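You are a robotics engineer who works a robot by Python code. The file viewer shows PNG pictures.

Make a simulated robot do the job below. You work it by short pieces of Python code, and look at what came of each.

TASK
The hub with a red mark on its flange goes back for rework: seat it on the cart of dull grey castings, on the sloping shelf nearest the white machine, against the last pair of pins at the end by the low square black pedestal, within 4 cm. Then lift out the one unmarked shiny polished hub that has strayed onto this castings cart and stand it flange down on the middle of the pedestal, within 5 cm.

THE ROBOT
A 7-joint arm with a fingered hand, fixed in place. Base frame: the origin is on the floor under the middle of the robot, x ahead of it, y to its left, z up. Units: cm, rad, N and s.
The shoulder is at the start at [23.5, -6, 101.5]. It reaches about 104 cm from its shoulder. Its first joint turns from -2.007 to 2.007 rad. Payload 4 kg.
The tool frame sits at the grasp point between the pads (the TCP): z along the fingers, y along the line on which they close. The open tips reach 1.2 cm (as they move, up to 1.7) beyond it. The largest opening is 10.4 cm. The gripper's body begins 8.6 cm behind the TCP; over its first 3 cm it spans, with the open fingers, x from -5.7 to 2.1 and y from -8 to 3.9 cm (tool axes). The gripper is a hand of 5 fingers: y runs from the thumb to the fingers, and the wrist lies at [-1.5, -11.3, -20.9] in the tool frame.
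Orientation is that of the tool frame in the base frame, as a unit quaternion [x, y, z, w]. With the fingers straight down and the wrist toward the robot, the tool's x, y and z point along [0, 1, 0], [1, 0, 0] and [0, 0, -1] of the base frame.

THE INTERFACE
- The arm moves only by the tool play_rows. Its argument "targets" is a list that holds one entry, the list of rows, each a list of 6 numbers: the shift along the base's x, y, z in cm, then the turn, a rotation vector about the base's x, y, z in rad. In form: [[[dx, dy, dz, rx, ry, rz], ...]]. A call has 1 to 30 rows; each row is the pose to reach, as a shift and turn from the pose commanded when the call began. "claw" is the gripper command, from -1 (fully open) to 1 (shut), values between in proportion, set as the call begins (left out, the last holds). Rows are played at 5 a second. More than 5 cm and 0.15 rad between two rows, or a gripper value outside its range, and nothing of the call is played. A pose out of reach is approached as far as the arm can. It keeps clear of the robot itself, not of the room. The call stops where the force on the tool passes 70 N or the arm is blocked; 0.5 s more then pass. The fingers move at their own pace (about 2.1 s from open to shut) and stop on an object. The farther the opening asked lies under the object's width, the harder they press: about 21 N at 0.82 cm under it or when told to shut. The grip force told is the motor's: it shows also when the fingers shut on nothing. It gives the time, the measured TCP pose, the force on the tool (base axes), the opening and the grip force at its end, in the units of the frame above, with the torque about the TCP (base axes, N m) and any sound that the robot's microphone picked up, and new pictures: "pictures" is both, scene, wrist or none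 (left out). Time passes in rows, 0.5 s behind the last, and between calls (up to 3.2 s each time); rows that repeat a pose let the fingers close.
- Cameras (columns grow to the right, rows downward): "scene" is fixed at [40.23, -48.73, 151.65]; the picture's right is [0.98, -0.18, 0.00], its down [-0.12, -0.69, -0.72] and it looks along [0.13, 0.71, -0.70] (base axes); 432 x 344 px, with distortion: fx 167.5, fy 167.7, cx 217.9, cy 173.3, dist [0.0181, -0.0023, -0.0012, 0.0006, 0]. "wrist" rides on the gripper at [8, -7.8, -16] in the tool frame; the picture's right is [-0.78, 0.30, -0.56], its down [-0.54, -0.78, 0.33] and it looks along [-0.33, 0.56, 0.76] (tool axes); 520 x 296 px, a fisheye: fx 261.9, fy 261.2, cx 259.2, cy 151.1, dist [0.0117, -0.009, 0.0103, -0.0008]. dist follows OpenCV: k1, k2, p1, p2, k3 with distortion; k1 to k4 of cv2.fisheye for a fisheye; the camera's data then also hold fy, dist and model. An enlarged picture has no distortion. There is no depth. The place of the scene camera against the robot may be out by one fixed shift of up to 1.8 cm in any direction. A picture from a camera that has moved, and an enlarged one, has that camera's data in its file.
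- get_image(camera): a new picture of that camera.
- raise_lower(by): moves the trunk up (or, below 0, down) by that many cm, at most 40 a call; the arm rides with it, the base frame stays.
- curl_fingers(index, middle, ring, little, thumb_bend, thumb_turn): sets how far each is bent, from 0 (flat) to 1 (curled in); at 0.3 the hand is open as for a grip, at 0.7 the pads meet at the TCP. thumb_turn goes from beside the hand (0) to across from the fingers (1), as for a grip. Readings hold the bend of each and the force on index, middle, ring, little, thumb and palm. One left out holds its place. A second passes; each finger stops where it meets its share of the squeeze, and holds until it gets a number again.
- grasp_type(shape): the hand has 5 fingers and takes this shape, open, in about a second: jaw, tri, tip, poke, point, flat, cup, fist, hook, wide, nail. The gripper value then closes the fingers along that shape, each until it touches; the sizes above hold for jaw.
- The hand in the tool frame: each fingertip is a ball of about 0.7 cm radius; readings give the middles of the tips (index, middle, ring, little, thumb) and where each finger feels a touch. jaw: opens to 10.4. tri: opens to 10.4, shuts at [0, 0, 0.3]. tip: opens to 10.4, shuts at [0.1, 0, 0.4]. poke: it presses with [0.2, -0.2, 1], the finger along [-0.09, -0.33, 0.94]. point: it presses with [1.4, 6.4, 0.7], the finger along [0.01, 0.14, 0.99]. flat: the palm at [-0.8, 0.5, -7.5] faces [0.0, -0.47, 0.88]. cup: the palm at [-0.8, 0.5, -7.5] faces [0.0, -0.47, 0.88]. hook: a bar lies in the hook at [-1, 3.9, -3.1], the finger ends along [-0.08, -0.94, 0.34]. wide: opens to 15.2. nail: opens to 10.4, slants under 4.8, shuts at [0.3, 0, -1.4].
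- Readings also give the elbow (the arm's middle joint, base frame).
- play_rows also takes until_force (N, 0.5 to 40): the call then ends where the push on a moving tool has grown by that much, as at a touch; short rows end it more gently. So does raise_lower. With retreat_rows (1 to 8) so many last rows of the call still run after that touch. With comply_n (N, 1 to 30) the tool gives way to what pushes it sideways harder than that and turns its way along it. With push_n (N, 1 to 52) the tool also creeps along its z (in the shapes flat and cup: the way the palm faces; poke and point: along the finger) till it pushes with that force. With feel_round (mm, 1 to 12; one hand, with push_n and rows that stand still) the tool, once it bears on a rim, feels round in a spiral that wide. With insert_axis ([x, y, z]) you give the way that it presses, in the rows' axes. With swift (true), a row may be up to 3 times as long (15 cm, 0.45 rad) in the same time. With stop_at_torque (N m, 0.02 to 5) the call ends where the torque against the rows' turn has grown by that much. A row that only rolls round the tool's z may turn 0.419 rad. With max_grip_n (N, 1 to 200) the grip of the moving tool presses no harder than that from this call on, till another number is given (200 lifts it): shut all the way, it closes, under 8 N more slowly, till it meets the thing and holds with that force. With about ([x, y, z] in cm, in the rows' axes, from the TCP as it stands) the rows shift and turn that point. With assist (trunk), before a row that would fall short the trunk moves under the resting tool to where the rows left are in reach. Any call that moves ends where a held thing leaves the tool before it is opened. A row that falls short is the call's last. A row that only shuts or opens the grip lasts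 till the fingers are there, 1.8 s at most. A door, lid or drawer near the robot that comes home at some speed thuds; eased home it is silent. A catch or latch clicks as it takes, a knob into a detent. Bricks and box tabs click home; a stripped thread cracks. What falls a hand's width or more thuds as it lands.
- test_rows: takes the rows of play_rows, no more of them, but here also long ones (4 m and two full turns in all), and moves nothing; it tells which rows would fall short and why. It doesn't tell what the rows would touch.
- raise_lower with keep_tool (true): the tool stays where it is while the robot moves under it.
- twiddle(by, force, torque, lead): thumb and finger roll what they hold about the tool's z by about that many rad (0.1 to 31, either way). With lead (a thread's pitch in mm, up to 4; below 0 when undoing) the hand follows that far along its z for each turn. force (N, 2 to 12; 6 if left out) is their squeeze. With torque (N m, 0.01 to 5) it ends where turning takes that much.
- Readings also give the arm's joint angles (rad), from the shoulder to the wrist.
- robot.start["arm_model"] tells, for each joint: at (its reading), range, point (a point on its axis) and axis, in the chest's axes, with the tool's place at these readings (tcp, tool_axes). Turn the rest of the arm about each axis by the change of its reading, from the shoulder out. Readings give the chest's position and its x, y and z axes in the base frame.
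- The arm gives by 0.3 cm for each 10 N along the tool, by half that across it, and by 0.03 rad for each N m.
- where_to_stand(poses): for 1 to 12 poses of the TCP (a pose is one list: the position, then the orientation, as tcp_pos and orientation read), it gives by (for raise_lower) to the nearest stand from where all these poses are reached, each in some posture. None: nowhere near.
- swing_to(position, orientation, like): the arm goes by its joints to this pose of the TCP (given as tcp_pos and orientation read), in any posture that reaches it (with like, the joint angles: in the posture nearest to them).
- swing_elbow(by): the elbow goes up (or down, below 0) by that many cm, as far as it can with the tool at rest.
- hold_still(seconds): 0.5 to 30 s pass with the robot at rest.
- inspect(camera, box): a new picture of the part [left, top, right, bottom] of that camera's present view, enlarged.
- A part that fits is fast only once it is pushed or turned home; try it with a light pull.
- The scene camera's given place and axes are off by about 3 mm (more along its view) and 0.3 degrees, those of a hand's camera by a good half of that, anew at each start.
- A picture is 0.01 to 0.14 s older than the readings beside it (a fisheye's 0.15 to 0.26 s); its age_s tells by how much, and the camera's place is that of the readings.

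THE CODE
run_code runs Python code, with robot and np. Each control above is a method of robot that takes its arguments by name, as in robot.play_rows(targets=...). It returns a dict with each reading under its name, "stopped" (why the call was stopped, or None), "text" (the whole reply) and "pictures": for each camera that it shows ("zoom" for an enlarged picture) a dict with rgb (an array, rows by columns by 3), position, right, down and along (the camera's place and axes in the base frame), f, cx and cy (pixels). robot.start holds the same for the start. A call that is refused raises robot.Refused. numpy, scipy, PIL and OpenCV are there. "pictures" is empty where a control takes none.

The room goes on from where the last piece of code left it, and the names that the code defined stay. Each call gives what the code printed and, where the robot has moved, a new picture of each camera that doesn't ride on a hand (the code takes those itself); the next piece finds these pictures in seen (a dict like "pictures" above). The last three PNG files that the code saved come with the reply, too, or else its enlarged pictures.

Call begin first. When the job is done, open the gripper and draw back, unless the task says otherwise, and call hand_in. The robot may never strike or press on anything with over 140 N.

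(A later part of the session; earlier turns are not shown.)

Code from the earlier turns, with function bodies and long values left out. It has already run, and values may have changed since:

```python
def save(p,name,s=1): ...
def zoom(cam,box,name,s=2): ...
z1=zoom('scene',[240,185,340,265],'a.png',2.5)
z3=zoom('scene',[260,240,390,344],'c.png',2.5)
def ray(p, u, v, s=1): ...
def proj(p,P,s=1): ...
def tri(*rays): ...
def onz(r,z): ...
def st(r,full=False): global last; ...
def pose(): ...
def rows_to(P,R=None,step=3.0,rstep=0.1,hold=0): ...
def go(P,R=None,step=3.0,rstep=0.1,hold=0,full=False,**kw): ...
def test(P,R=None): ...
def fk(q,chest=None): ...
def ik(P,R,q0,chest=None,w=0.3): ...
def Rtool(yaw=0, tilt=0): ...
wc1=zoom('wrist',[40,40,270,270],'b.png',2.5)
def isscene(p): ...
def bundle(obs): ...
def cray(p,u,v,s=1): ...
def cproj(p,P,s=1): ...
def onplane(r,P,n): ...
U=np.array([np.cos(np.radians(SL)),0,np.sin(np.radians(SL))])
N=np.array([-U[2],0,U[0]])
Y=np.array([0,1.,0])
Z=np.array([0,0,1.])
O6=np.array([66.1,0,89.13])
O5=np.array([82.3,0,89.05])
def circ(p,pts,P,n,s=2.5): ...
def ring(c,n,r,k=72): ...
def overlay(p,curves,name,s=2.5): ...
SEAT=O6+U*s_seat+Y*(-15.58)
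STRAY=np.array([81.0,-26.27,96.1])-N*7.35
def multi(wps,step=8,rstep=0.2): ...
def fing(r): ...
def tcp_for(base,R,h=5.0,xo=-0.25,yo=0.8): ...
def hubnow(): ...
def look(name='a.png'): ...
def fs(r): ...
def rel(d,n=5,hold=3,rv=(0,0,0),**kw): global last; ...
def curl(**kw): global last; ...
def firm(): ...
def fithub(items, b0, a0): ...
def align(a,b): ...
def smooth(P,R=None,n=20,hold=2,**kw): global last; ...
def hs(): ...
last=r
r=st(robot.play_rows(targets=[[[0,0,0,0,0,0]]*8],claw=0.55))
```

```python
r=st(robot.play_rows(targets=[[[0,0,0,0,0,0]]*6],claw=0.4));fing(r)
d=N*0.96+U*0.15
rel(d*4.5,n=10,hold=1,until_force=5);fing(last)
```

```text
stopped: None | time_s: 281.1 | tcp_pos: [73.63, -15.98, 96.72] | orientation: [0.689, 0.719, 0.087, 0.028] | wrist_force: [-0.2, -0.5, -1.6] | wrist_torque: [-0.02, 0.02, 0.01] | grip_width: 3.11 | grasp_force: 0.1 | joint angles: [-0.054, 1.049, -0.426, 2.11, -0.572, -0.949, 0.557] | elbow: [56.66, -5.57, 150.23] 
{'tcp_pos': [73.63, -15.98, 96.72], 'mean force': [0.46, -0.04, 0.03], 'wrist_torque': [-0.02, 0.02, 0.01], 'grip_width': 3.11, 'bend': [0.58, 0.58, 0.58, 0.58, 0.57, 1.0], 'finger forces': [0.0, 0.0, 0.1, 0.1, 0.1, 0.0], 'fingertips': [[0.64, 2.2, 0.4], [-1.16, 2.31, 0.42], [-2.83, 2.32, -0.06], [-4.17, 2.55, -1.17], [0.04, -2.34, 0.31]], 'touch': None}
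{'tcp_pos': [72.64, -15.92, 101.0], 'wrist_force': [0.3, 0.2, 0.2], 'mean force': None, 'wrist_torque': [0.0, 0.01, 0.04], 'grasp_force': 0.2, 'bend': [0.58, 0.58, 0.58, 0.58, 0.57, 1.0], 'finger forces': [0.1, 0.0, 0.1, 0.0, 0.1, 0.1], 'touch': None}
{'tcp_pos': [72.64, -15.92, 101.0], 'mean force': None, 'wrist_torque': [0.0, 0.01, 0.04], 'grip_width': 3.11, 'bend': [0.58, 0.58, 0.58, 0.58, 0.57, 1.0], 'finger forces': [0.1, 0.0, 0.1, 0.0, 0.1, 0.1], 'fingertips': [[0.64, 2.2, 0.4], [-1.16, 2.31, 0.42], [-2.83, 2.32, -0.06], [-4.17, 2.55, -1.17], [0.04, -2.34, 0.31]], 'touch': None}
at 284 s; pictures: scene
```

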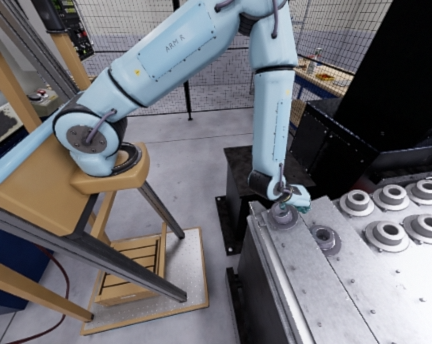

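```python
rel([0,0,7],n=6,hold=0)
Rt=Rtool(0,8)
go([80,-26.3,110],Rt,step=2)
robot.hold_still(seconds=0.6)
wm=robot.get_image(camera='wrist')['pictures']['wrist']; save(wm,'a.png',2.5)
uv=cproj(wm,[81,-26.3,96])[0];print(uv)
wm1=zoom('wrist',[int(uv[0]-75),int(uv[1]-85),int(uv[0]+65),int(uv[1]+55)],'b.png',2.5)
zk=zoom('scene',[255,185,345,265],'c.png',2.5);
```

```text
{'tcp_pos': [72.68, -15.92, 108.08], 'wrist_force': [-0.5, -0.6, 0.7], 'mean force': None, 'wrist_torque': [-0.02, 0.03, -0.01], 'grasp_force': 0.0, 'bend': [0.58, 0.58, 0.58, 0.58, 0.57, 1.0], 'finger forces': [0.0, 0.1, 0.0, 0.0, 0.0, 0.0], 'touch': None}
stopped: None | time_s: 287.7 | tcp_pos: [79.8, -26.48, 109.8] | orientation: [0.705, 0.705, 0.052, 0.046] | wrist_force: [-0.8, -0.3, -0.2] | wrist_torque: [-0.01, -0.01, 0.01] | grip_width: 3.11 | grasp_force: 0.0 | joint angles: [0.07, 0.815, -0.475, 1.918, -1.002, -0.641, 0.871] | elbow: [50.65, -10.05, 159.28] 
[188.26 226.64]
at 288 s; pictures: scene, a.png, b.png, c.png
```

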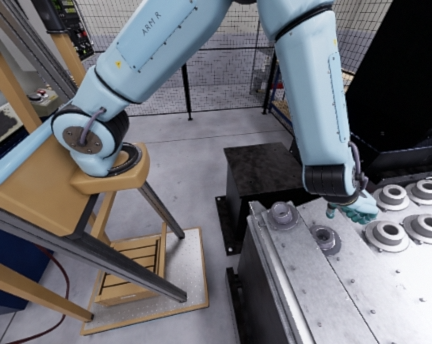

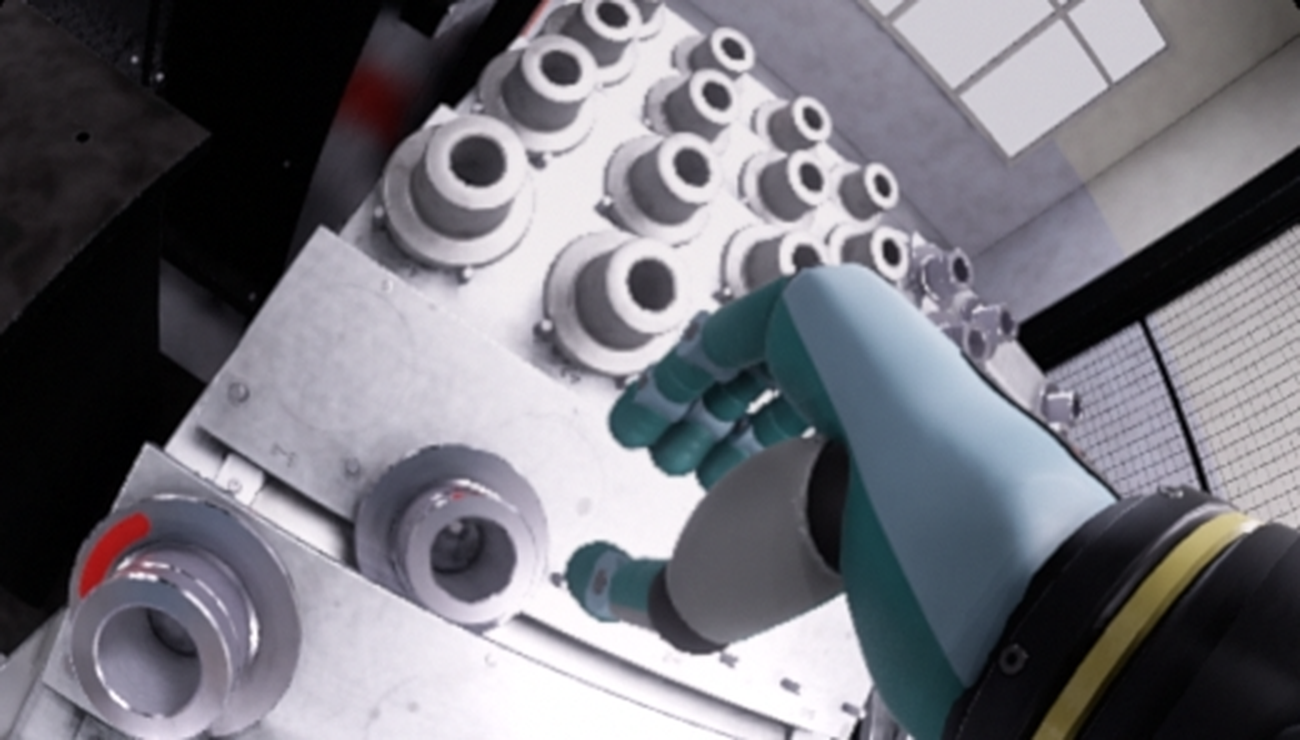

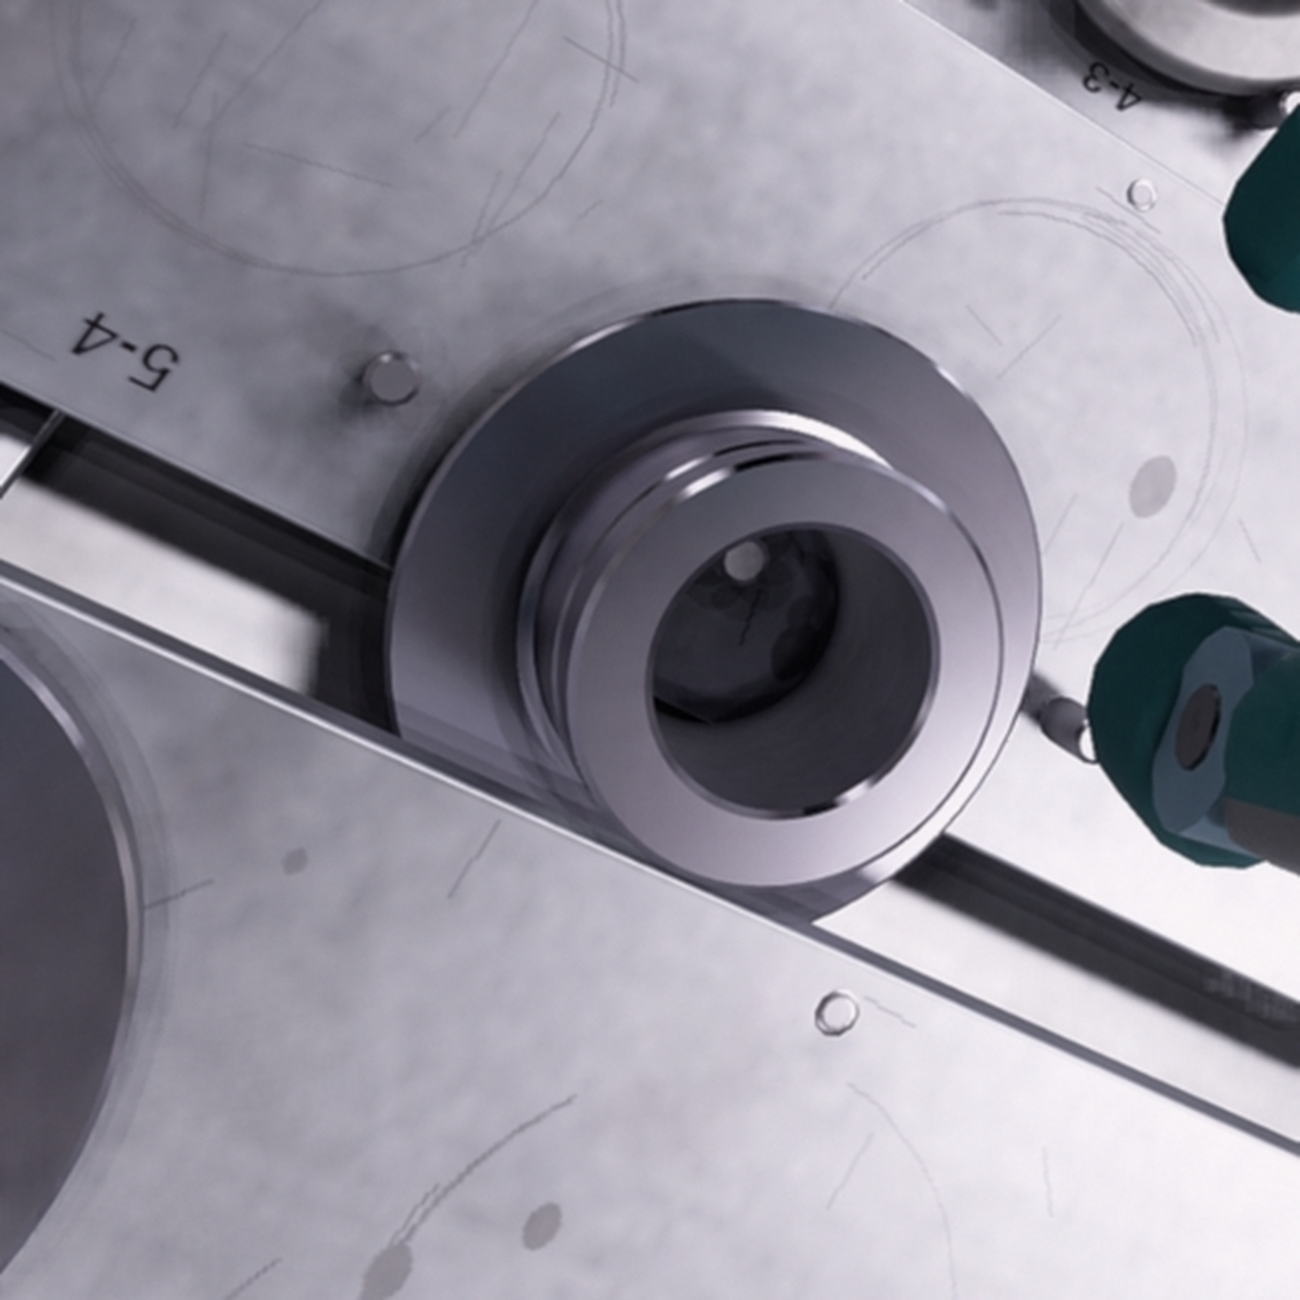

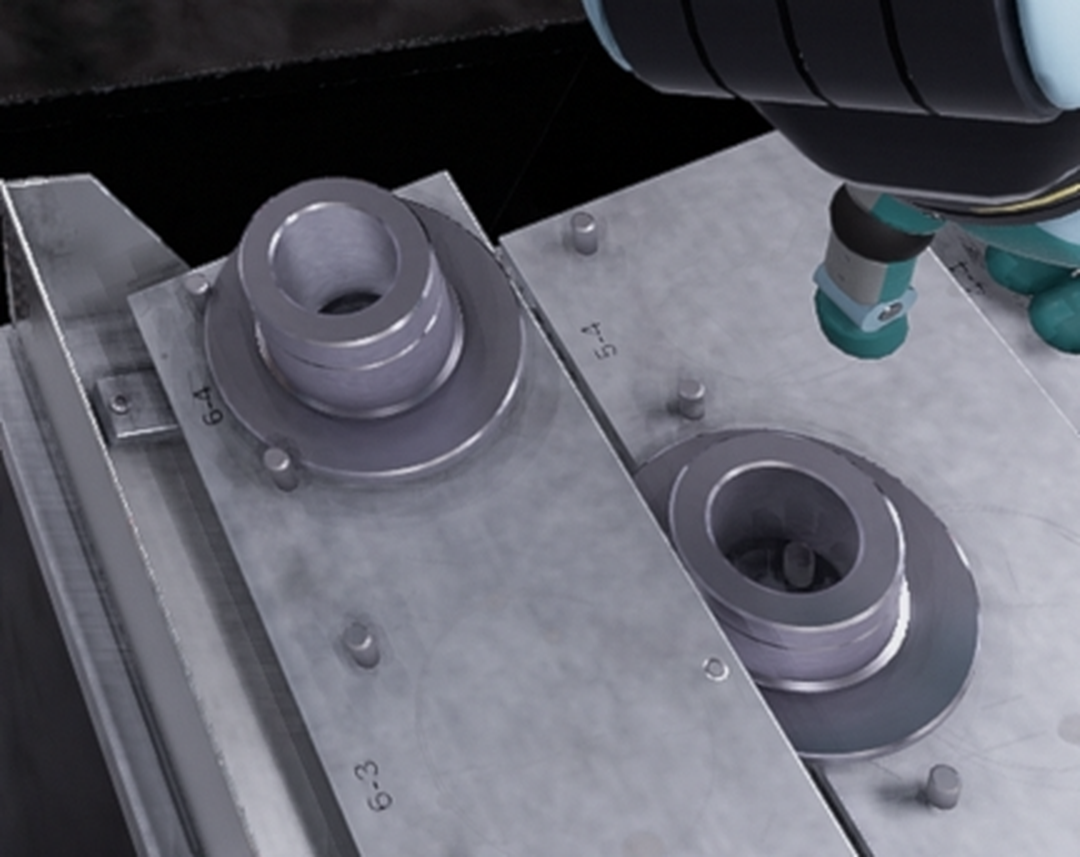

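```python
bs,as_=fithub([(wm1,7.4,3.32,[(556,700),(600,580),(690,487),(800,452),(950,503),(1003,650),(950,790),(860,862),(760,886),(620,830)]),
 (wm1,1.55,5.66,[(386,640),(430,480),(570,350),(735,298),(935,363),(1041,580),(1000,755),(890,878)]),
 (zk,7.4,3.32,[(668,515),(765,431),(880,482),(905,555),(815,628),(700,585)]),
 (zk,1.55,5.66,[(637,470),(745,428),(880,462),(979,610),(930,725),(820,756)]),
 (wc1,7.4,3.32,[(707,520),(815,427),(922,525),(830,630)]),
 (wc1,1.55,5.66,[(649,520),(810,386),(972,535),(905,658),(700,420)])],STRAY,N)
print('stray base s,n',(bs-O5)@U,(bs-O5)@N,'top',bs+as_*7.4,(bs+as_*7.4-O5)@U,(bs+as_*7.4-O5)@N)
br,ar=fithub([(zk,7.4,3.32,[(238,262),(330,178),(434,262),(345,345),(262,207),(408,322)]),
 (zk,1.55,5.66,[(205,340),(525,335),(385,473),(480,425),(470,230),(245,425)]),
 (wm,7.4,3.32,[(71,650),(140,572),(231,665),(165,738)]),
 (wm,1.55,5.66,[(71,580),(180,494),(301,630),(265,715),(260,540)])],SEAT,N)
print('red base s,y,n',(br-O6)@U,br[1],(br-O6)@N)
print('pin in bore',tri(cray(wm1,743,562,2.5),cray(zk,798,552,2.5),cray(wc1,819,503,2.5)))
print('pin54b',tri(cray(wm1,392,380,2.5),cray(zk,692,388,2.5),cray(wc1,650,399,2.5)))
print('screw',tri(cray(wm1,837,1012,2.5),cray(zk,715,668,2.5),cray(wc1,835,683,2.5)))
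print('spot5',tri(cray(wm1,1152,486,2.5),cray(z3,759,113,2.5),cray(wc1,1037,510,2.5)))
print('screw5',tri(cray(wm1,1142,193,2.5),cray(wc1,1037,367,2.5)))
```

```text
fit [ 84.37 -26.27  89.29] [-0.43  0.    0.91] tilt 25.2 res [-0.05 -0.15 -0.07  0.    0.1  -0.04 -0.18 -0.27 -0.3  -0.26 -0.21 -0.1  -0.15 -0.01  0.05  0.08  0.08 -0.01  0.02 -0.07 -0.03 -0.12 -0.2   0.
  0.05  0.02  0.1  -0.15 -0.24 -0.23 -0.08 -0.2  -0.12  0.16 -0.   -0.13 -0.09 -0.02 -0.  ]
stray base s,n 1.9829939308957272 -0.6317615843668222 top [ 81.22 -26.26  95.99] 1.8840656027755445 6.767571549305594
fit [ 73.23 -15.44  91.46] [-0.42  0.02  0.91] tilt 24.9 res [-0.   -0.1  -0.1  -0.08 -0.05 -0.01  0.05 -0.11 -0.27 -0.45  0.07 -0.07 -0.36 -0.08  0.19 -0.18 -0.09  0.01  0.08  0.04 -0.1 ]
red base s,y,n 7.45806308487167 -15.441001759025612 -0.8235331607767377
pin in bore (array([ 84.05, -25.7 ,  92.07]), [0.11, 0.08, 0.04])
pin54b (array([ 84.15, -19.26,  91.86]), [0.11, 0.03, 0.08])
screw (array([ 77.58, -29.45,  94.15]), [0.15, 0.09, 0.08])
spot5 (array([ 89.32, -32.6 ,  92.07]), [0.11, 0.07, 0.05])
screw5 (array([ 93.84, -29.4 ,  94.26]), [0.08, 0.08])
at 288 s; pictures: none, as the robot has not moved
```

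```python
TOP=np.array([81.15,-26.27,96.05])
Rt=Rtool(0,16)
Pg=TOP-3.8*N+2.55*U-0.15*Y;print(Pg)
print(robot.test_rows(targets=[multi([(Pg+N*7,Rt),(Pg,Rt),(Pg+U*4+N*3,Rtool(0,9)),(Pg+U*4+N*3+Z*14,Rtool(0,15))],step=3)])['text'])
go(Pg+N*10,Rt,step=1.5,rstep=0.05,claw=0.55)
go(Pg+N*5.5,Rt,step=1)
robot.hold_still(seconds=0.5)
wk=zoom('wrist',[130,130,296,296],'a.png',2.5)
overlay(wk,[ring(TOP,N,3.3),ring(TOP,N,2.1)],'a.png')
zk=zoom('scene',[295,205,355,265],'b.png',2.5);
```

```text
[ 85.04 -26.42  93.64]
every row is in reach
fingertips at the last pose, as now bent (base frame): [[89.8, -25.7, 112.3], [89.8, -27.4, 112.3], [89.7, -29.1, 112.7], [89.6, -30.5, 114.0], [85.3, -26.3, 111.2]]
stopped: None | time_s: 289.7 | tcp_pos: [80.93, -26.39, 102.95] | orientation: [0.7, 0.701, 0.096, 0.102] | wrist_force: [0.2, -0.2, 0.3] | wrist_torque: [0.02, 0.03, 0.03] | grip_width: 2.26 | grasp_force: 0.0 | joint angles: [0.061, 1.005, -0.48, 1.916, -0.66, -0.873, 0.604] | elbow: [55.61, -10.18, 152.18] 
stopped: None | time_s: 291.1 | tcp_pos: [82.78, -26.36, 98.52] | orientation: [0.701, 0.699, 0.099, 0.097] | wrist_force: [0.0, 0.0, -1.0] | wrist_torque: [0.04, 0.03, 0.01] | grip_width: 2.26 | grasp_force: 0.0 | joint angles: [0.07, 1.11, -0.461, 1.822, -0.618, -0.878, 0.611] | elbow: [57.06, -10.28, 148.19]
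at 292 s; pictures: scene, a.png, b.png
```

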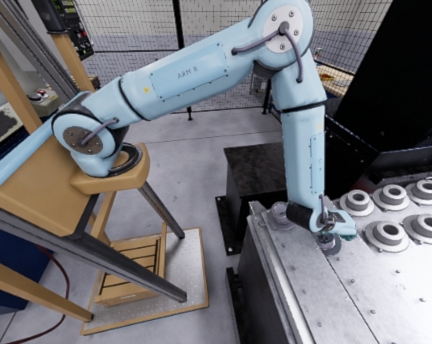

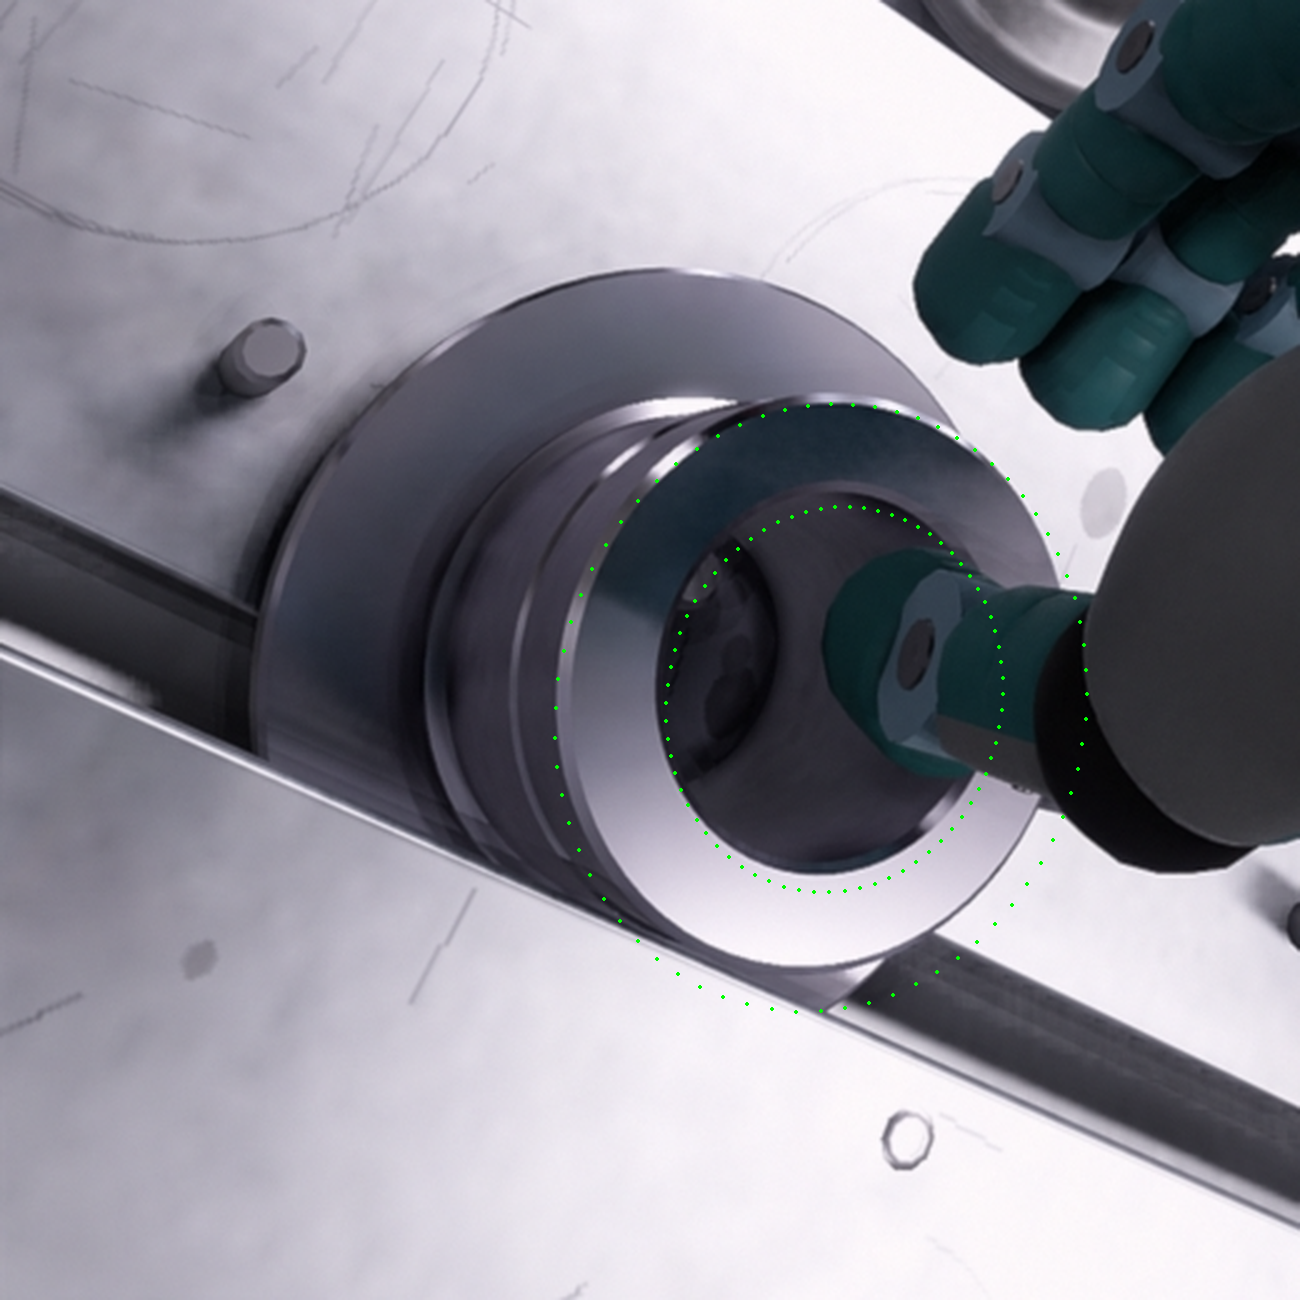

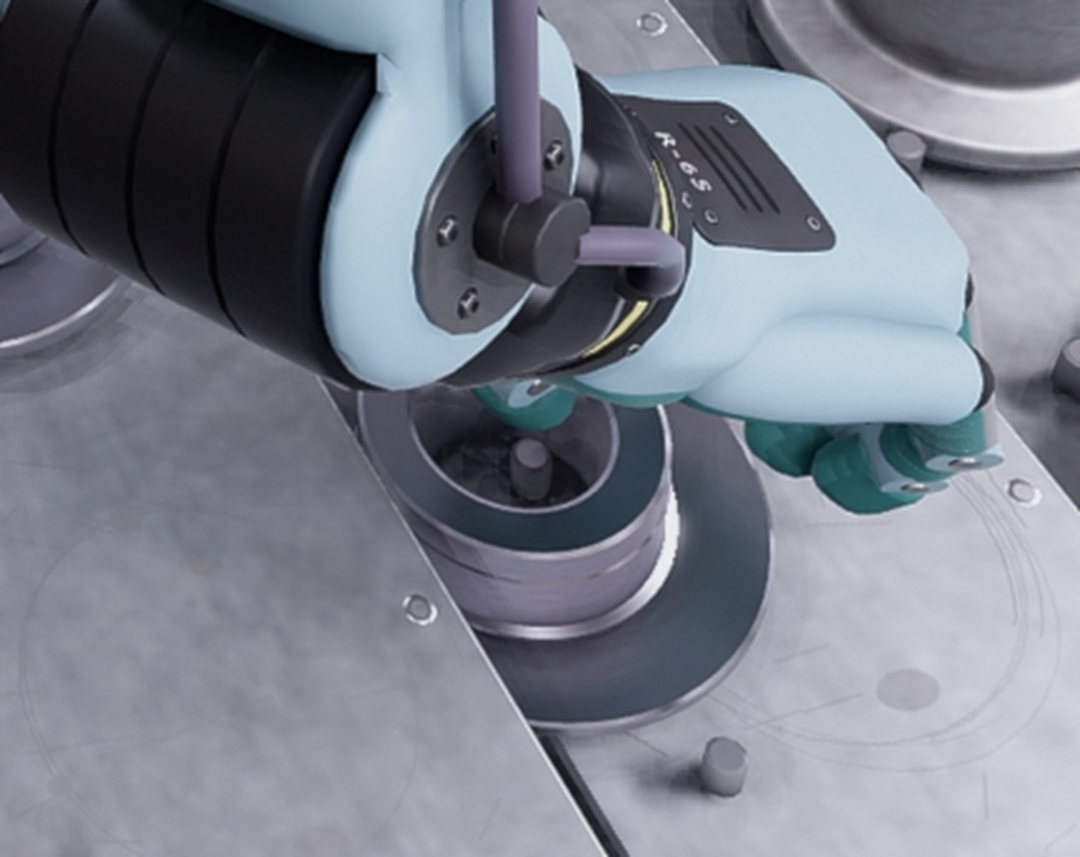

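```python
pts=[(558,690),(600,540),(700,432),(830,394),(960,435),(1060,585),(1035,820),(930,932),(810,968),(660,925)]
for dn in (0,-0.3): print(circ(wk,pts,TOP+N*dn,N))
print(circ(zk,[(358,420),(420,515),(550,560),(650,520),(672,450)],TOP,N))
print(tri(cray(wk,273,347,2.5),cray(zk,724,756,2.5))[1], tri(cray(wk,273,347,2.5),cray(z1,797,388,2.5)))
TOP=circ(wk,pts,TOP-N*0.1,N)[0];print(TOP)
Pg=TOP-3.25*N+2.5*U-0.1*Y;print(Pg)
go(Pg+N*4.8,Rt,step=0.5)
go(Pg,Rt,step=0.35,until_force=3);fing(last)
```

```text
(array([ 81.33, -26.06,  96.13]), np.float64(3.16), array([ 0.02,  0.  , -0.  , -0.02, -0.  ,  0.  ,  0.03, -0.01, -0.04,  0.02]))
(array([ 81.49, -26.18,  95.88]), np.float64(3.21), array([ 0.02,  0.  , -0.  , -0.02, -0.  ,  0.  ,  0.03, -0.01, -0.04,  0.02]))
(array([ 81.13, -26.27,  96.04]), np.float64(3.27), array([ 0.01, -0.01, -0.01,  0.03, -0.02]))
[1.03, 1.03] (array([ 84.32, -19.17,  91.75]), [0.13, 0.13])
[ 81.38 -26.1   96.04]
[ 85.   -26.2   94.12]
stopped: None | time_s: 292.1 | tcp_pos: [83.17, -26.29, 98.53] | orientation: [0.701, 0.7, 0.097, 0.098] | wrist_force: [-0.8, 1.0, 0.3] | wrist_torque: [0.01, 0.01, 0.03] | grip_width: 2.26 | grasp_force: 0.1 | joint angles: [0.066, 1.112, -0.459, 1.817, -0.616, -0.873, 0.613] | elbow: [57.22, -10.55, 148.02] 
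stopped: None | time_s: 295.3 | tcp_pos: [84.95, -26.08, 94.17] | orientation: [0.7, 0.7, 0.098, 0.098] | wrist_force: [-0.1, -0.3, -0.4] | wrist_torque: [0.03, -0.02, 0.01] | grip_width: 2.26 | grasp_force: 0.2 | joint angles: [0.079, 1.216, -0.431, 1.71, -0.571, -0.857, 0.6] | elbow: [58.6, -10.81, 143.66] 
{'tcp_pos': [84.95, -26.08, 94.17], 'mean force': None, 'wrist_torque': [0.03, -0.02, 0.01], 'grip_width': 2.26, 'bend': [0.61, 0.61, 0.61, 0.61, 0.62, 1.0], 'finger forces': [0.0, 0.0, 0.0, 0.0, 0.1, 0.1], 'fingertips': [[0.63, 1.87, 0.38], [-1.14, 1.87, 0.4], [-2.83, 2.04, 0.05], [-4.35, 2.08, -1.21], [0.02, -1.81, 0.33]], 'touch': None}
at 295 s; pictures: scene
```

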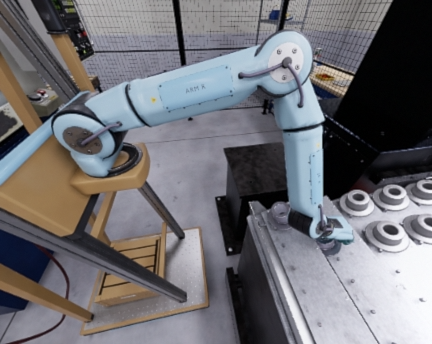

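```python
r=rel(-N*0.5,n=5,hold=1,until_force=2.5)
if r['stopped'] or r['finger forces'][4]>0.8: rel(N*0.25,n=2,hold=1)
p,Rr=pose();print('depth',(TOP-p)@N)
firm()
wk=zoom('wrist',[130,130,296,296],'a.png',2.5)
zk=zoom('scene',[295,205,355,265],'b.png',2.5);
```

```text
{'tcp_pos': [85.28, -26.08, 93.64], 'wrist_force': [-0.1, -0.6, -0.4], 'mean force': None, 'wrist_torque': [-0.01, 0.0, 0.03], 'grasp_force': 0.2, 'bend': [0.61, 0.61, 0.61, 0.61, 0.62, 1.0], 'finger forces': [0.1, 0.0, 0.0, 0.0, 0.0, 0.0], 'touch': None}
depth 3.8008689177182373
{'index': 0.9, 'middle': 0.9, 'ring': 0.9, 'thumb_bend': 0.9, 'thumb_turn': 1}
{'tcp_pos': [85.14, -26.33, 93.4], 'wrist_force': [1.2, -5.1, -0.1], 'mean force': [-0.36, -1.95, 0.22], 'wrist_torque': [-0.04, -0.03, 0.19], 'grasp_force': 23.3, 'bend': [0.69, 0.7, 0.73, 0.61, 0.65, 1.0], 'finger forces': [8.4, 5.8, 12.0, 0.0, 20.4, 0.0], 'touch': [[0.82, 0.69, 0.3], [-0.8, 0.65, 0.37], [-2.11, 0.02, -0.02], None, [0.41, -0.42, -0.02]]}
{'middle': 1}
{'tcp_pos': [85.15, -26.31, 93.41], 'wrist_force': [0.6, -4.5, 0.1], 'mean force': [1.76, -4.75, 0.15], 'wrist_torque': [-0.03, -0.06, 0.16], 'grasp_force': 26.3, 'bend': [0.69, 0.7, 0.73, 0.61, 0.65, 1.0], 'finger forces': [7.7, 7.9, 13.6, 0.0, 23.1, 0.0], 'touch': [[0.82, 0.73, 0.27], [-0.78, 0.75, 0.34], [-1.99, -0.04, -0.03], None, [0.19, -0.43, 0.03]]}
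{'ring': 1}
{'tcp_pos': [85.15, -26.29, 93.44], 'wrist_force': [1.7, -3.5, -0.5], 'mean force': [1.8, -4.03, 0.2], 'wrist_torque': [-0.06, -0.07, 0.12], 'grasp_force': 24.9, 'bend': [0.69, 0.7, 0.73, 0.61, 0.65, 1.0], 'finger forces': [7.2, 7.6, 13.5, 0.0, 22.7, 0.0], 'touch': [[0.84, 0.66, 0.32], [-0.63, 0.63, 0.54], [-2.23, -0.23, -0.02], None, [0.24, -0.41, -0.02]]}
{'index': 1}
{'tcp_pos': [85.21, -26.3, 93.6], 'wrist_force': [1.2, -3.2, -0.4], 'mean force': [1.56, -3.66, 0.27], 'wrist_torque': [-0.09, -0.04, 0.14], 'grasp_force': 27.1, 'bend': [0.7, 0.7, 0.73, 0.61, 0.65, 1.0], 'finger forces': [9.2, 7.3, 14.6, 0.0, 23.2, 0.0], 'touch': [[0.62, 0.76, 0.16], [-0.79, 0.71, 0.38], [-2.18, -0.11, -0.08], None, [0.2, -0.42, 0.01]]}
{'middle': 1}
{'tcp_pos': [85.21, -26.3, 93.6], 'wrist_force': [1.2, -2.8, -0.3], 'mean force': [1.71, -3.51, 0.14], 'wrist_torque': [-0.11, -0.05, 0.18], 'grasp_force': 26.7, 'bend': [0.7, 0.7, 0.73, 0.61, 0.65, 1.0], 'finger forces': [9.1, 7.5, 13.6, 0.0, 23.0, 0.0], 'touch': [[0.6, 0.79, 0.21], [-0.83, 0.74, 0.43], [-2.15, 0.01, -0.12], None, [0.17, -0.4, -0.06]]}
stopped: None | time_s: 303.4 | tcp_pos: [85.21, -26.3, 93.6] | orientation: [0.698, 0.702, 0.099, 0.101] | wrist_force: [1.6, -3.9, -0.6] | wrist_torque: [-0.1, -0.02, 0.18] | grip_width: 0.58 | grasp_force: 27.1 | joint angles: [0.082, 1.232, -0.429, 1.691, -0.569, -0.857, 0.597] | elbow: [59.05, -10.93, 143.29] 
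{'tcp_pos': [85.21, -26.3, 93.6], 'mean force': [1.43, -3.44, 0.1], 'wrist_torque': [-0.1, -0.02, 0.18], 'grip_width': 0.58, 'bend': [0.7, 0.7, 0.73, 0.61, 0.65, 1.0], 'finger forces': [9.1, 7.6, 13.8, 0.0, 23.1, 0.1], 'fingertips': [[0.72, 1.09, 0.2], [-1.08, 1.1, -0.01], [-2.59, 0.18, -0.74], [-4.35, 2.08, -1.21], [0.19, -0.82, 0.03]], 'touch': [[0.55, 0.72, 0.21], [-0.83, 0.66, 0.49], [-2.3, -0.05, -0.13], None, [0.15, -0.4, 0.07]]}
at 303 s; pictures: scene, a.png, b.png
```

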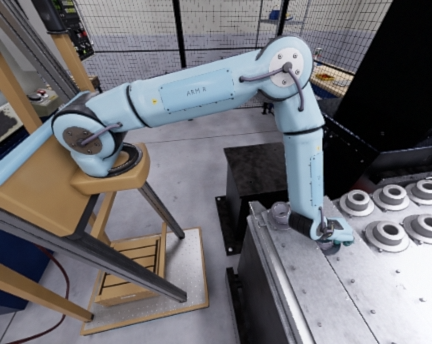

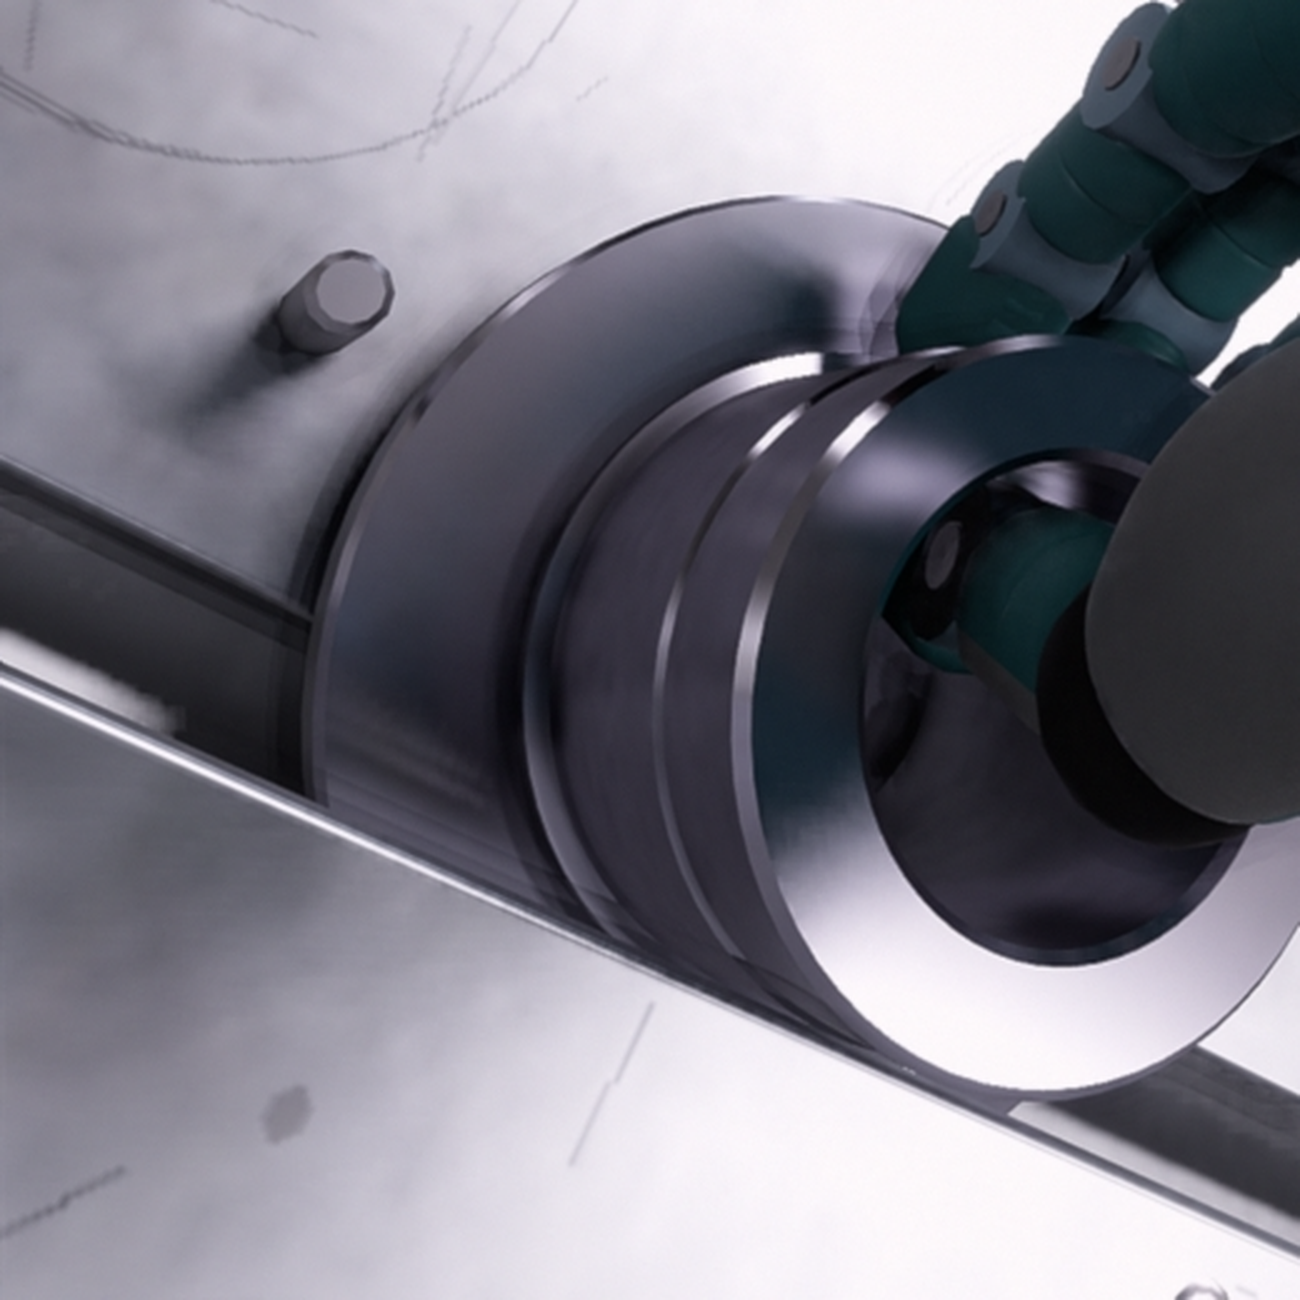

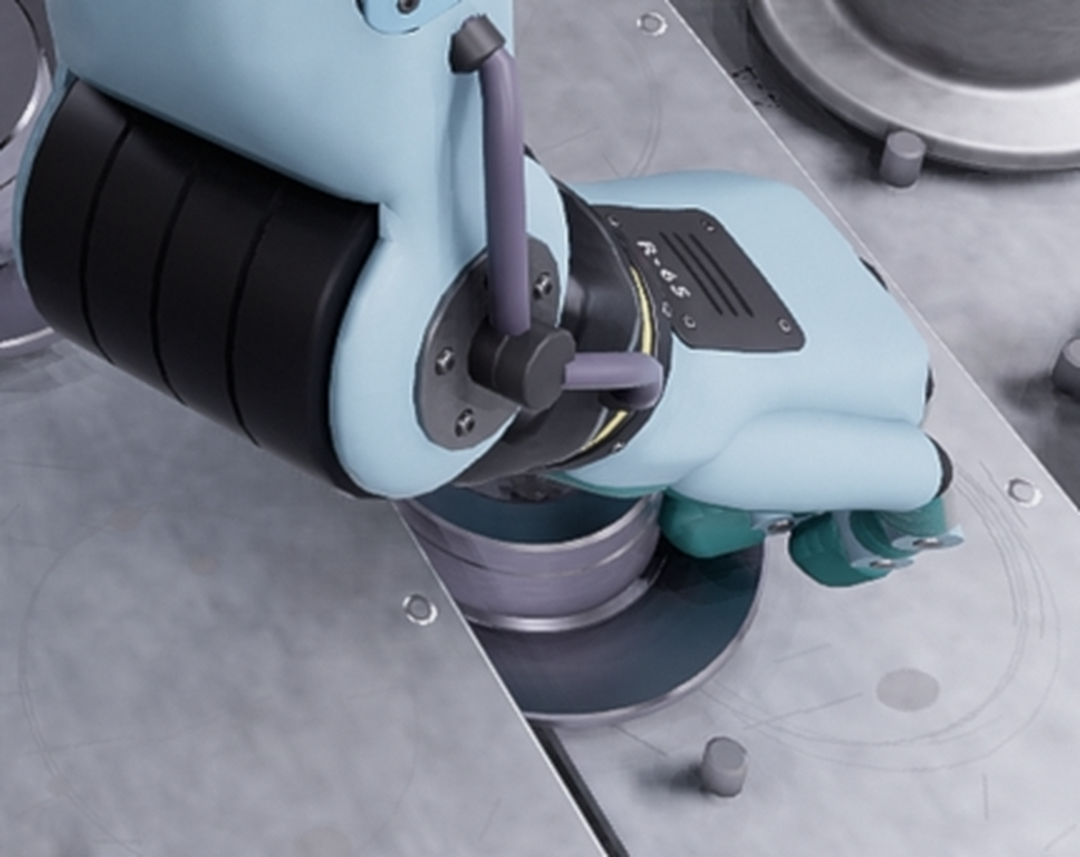

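```python
p_g,R_g=pose()
HUB_T=R_g.inv().apply(TOP-N*7.4-p_g); AX_T=R_g.inv().apply(N);print(HUB_T,AX_T)
def hs5():
    b,a=hubnow(); print('   hub s,y,n',np.round([(b-O5)@U,b[1],(b-O5)@N],2),' F(u,y,n)',np.round([np.array(last.get('mean force') or last['wrist_force'])@v for v in (U,Y,N)],1),'sum',round(sum(last['finger forces']),1))
hs5()
rel(U*0.7+N*0.2+Y*0.1,n=4,hold=3);hs5()
rel(U*0.7+N*0.2+Y*0.1,n=4,hold=3);hs5()
for i in range(3):
    rel(N*0.5,n=3,hold=3);hs5()
wk=zoom('wrist',[130,130,296,296],'a.png',2.5)
zk=zoom('scene',[295,205,355,265],'b.png',2.5);
```

```text
[ 0.22 -1.94  3.91] [-0.   -0.14 -0.99]
   hub s,y,n [  2.05 -26.1   -0.65]  F(u,y,n) [ 1.3 -3.4 -0.5] sum 53.7
{'tcp_pos': [85.37, -26.14, 93.51], 'wrist_force': [-6.0, -2.4, -6.7], 'mean force': [-5.91, -2.44, -5.76], 'wrist_torque': [-0.02, -0.04, 0.1], 'grasp_force': 23.7, 'bend': [0.7, 0.71, 0.74, 0.61, 0.64, 1.0], 'finger forces': [5.7, 6.1, 8.2, 0.0, 26.1, 0.0], 'touch': [[0.54, 0.54, 0.24], [-0.81, 0.56, 0.39], [-2.15, -0.25, -0.07], None, [0.06, -0.54, -0.01]]}
   hub s,y,n [  2.13 -25.93  -0.77]  F(u,y,n) [-7.8 -2.4 -2.8] sum 46.1
{'tcp_pos': [85.93, -25.96, 94.0], 'wrist_force': [-4.3, -1.2, -12.1], 'mean force': [-4.49, -1.08, -11.76], 'wrist_torque': [0.08, -0.04, 0.16], 'grasp_force': 26.4, 'bend': [0.71, 0.72, 0.74, 0.61, 0.64, 1.0], 'finger forces': [6.3, 4.7, 14.6, 0.0, 26.7, 0.1], 'touch': [[0.51, 0.38, 0.15], [-0.58, 0.34, 0.41], [-2.05, -0.43, -0.25], None, [0.24, -0.73, 0.06]]}
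   hub s,y,n [  2.84 -25.74  -0.56]  F(u,y,n) [-8.9 -1.1 -8.9] sum 52.4
{'tcp_pos': [85.82, -25.97, 94.32], 'wrist_force': [-3.3, -0.4, -14.7], 'mean force': [-3.0, -0.41, -14.27], 'wrist_torque': [-0.01, -0.18, 0.08], 'grasp_force': 24.5, 'bend': [0.71, 0.72, 0.75, 0.61, 0.64, 1.0], 'finger forces': [6.7, 6.1, 9.3, 0.0, 27.3, 0.1], 'touch': [[0.46, 0.44, 0.09], [-0.7, 0.27, 0.6], [-1.95, -0.58, -0.21], None, [0.26, -0.8, 0.11]]}
   hub s,y,n [  2.89 -25.75  -0.23]  F(u,y,n) [ -8.6  -0.4 -11.8] sum 49.5
{'tcp_pos': [86.01, -25.87, 94.92], 'wrist_force': [0.2, 0.0, -17.3], 'mean force': [0.12, -0.03, -16.98], 'wrist_torque': [-0.04, -0.34, 0.04], 'grasp_force': 25.0, 'bend': [0.71, 0.72, 0.76, 0.61, 0.64, 1.0], 'finger forces': [6.7, 6.9, 7.4, 0.0, 29.5, 0.0], 'touch': [[0.52, 0.39, 0.11], [-0.69, 0.27, 0.47], [-2.12, -0.97, -0.51], None, [0.1, -0.83, 0.09]]}
   hub s,y,n [  3.35 -25.66   0.2 ]  F(u,y,n) [ -6.9  -0.  -15.5] sum 50.5
{'tcp_pos': [85.6, -25.95, 95.78], 'wrist_force': [-0.1, 0.4, -18.2], 'mean force': [0.04, 0.01, -17.33], 'wrist_torque': [-0.06, -0.38, 0.01], 'grasp_force': 25.5, 'bend': [0.71, 0.72, 0.76, 0.61, 0.64, 1.0], 'finger forces': [6.7, 7.4, 7.4, 0.0, 29.6, 0.0], 'touch': [[0.51, 0.35, 0.1], [-0.65, 0.25, 0.52], [-2.07, -0.98, -0.51], None, [0.05, -0.92, 0.05]]}
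   hub s,y,n [  3.31 -25.73   1.17]  F(u,y,n) [ -7.1   0.  -15.8] sum 51.1
at 311 s; pictures: scene, a.png, b.png
```

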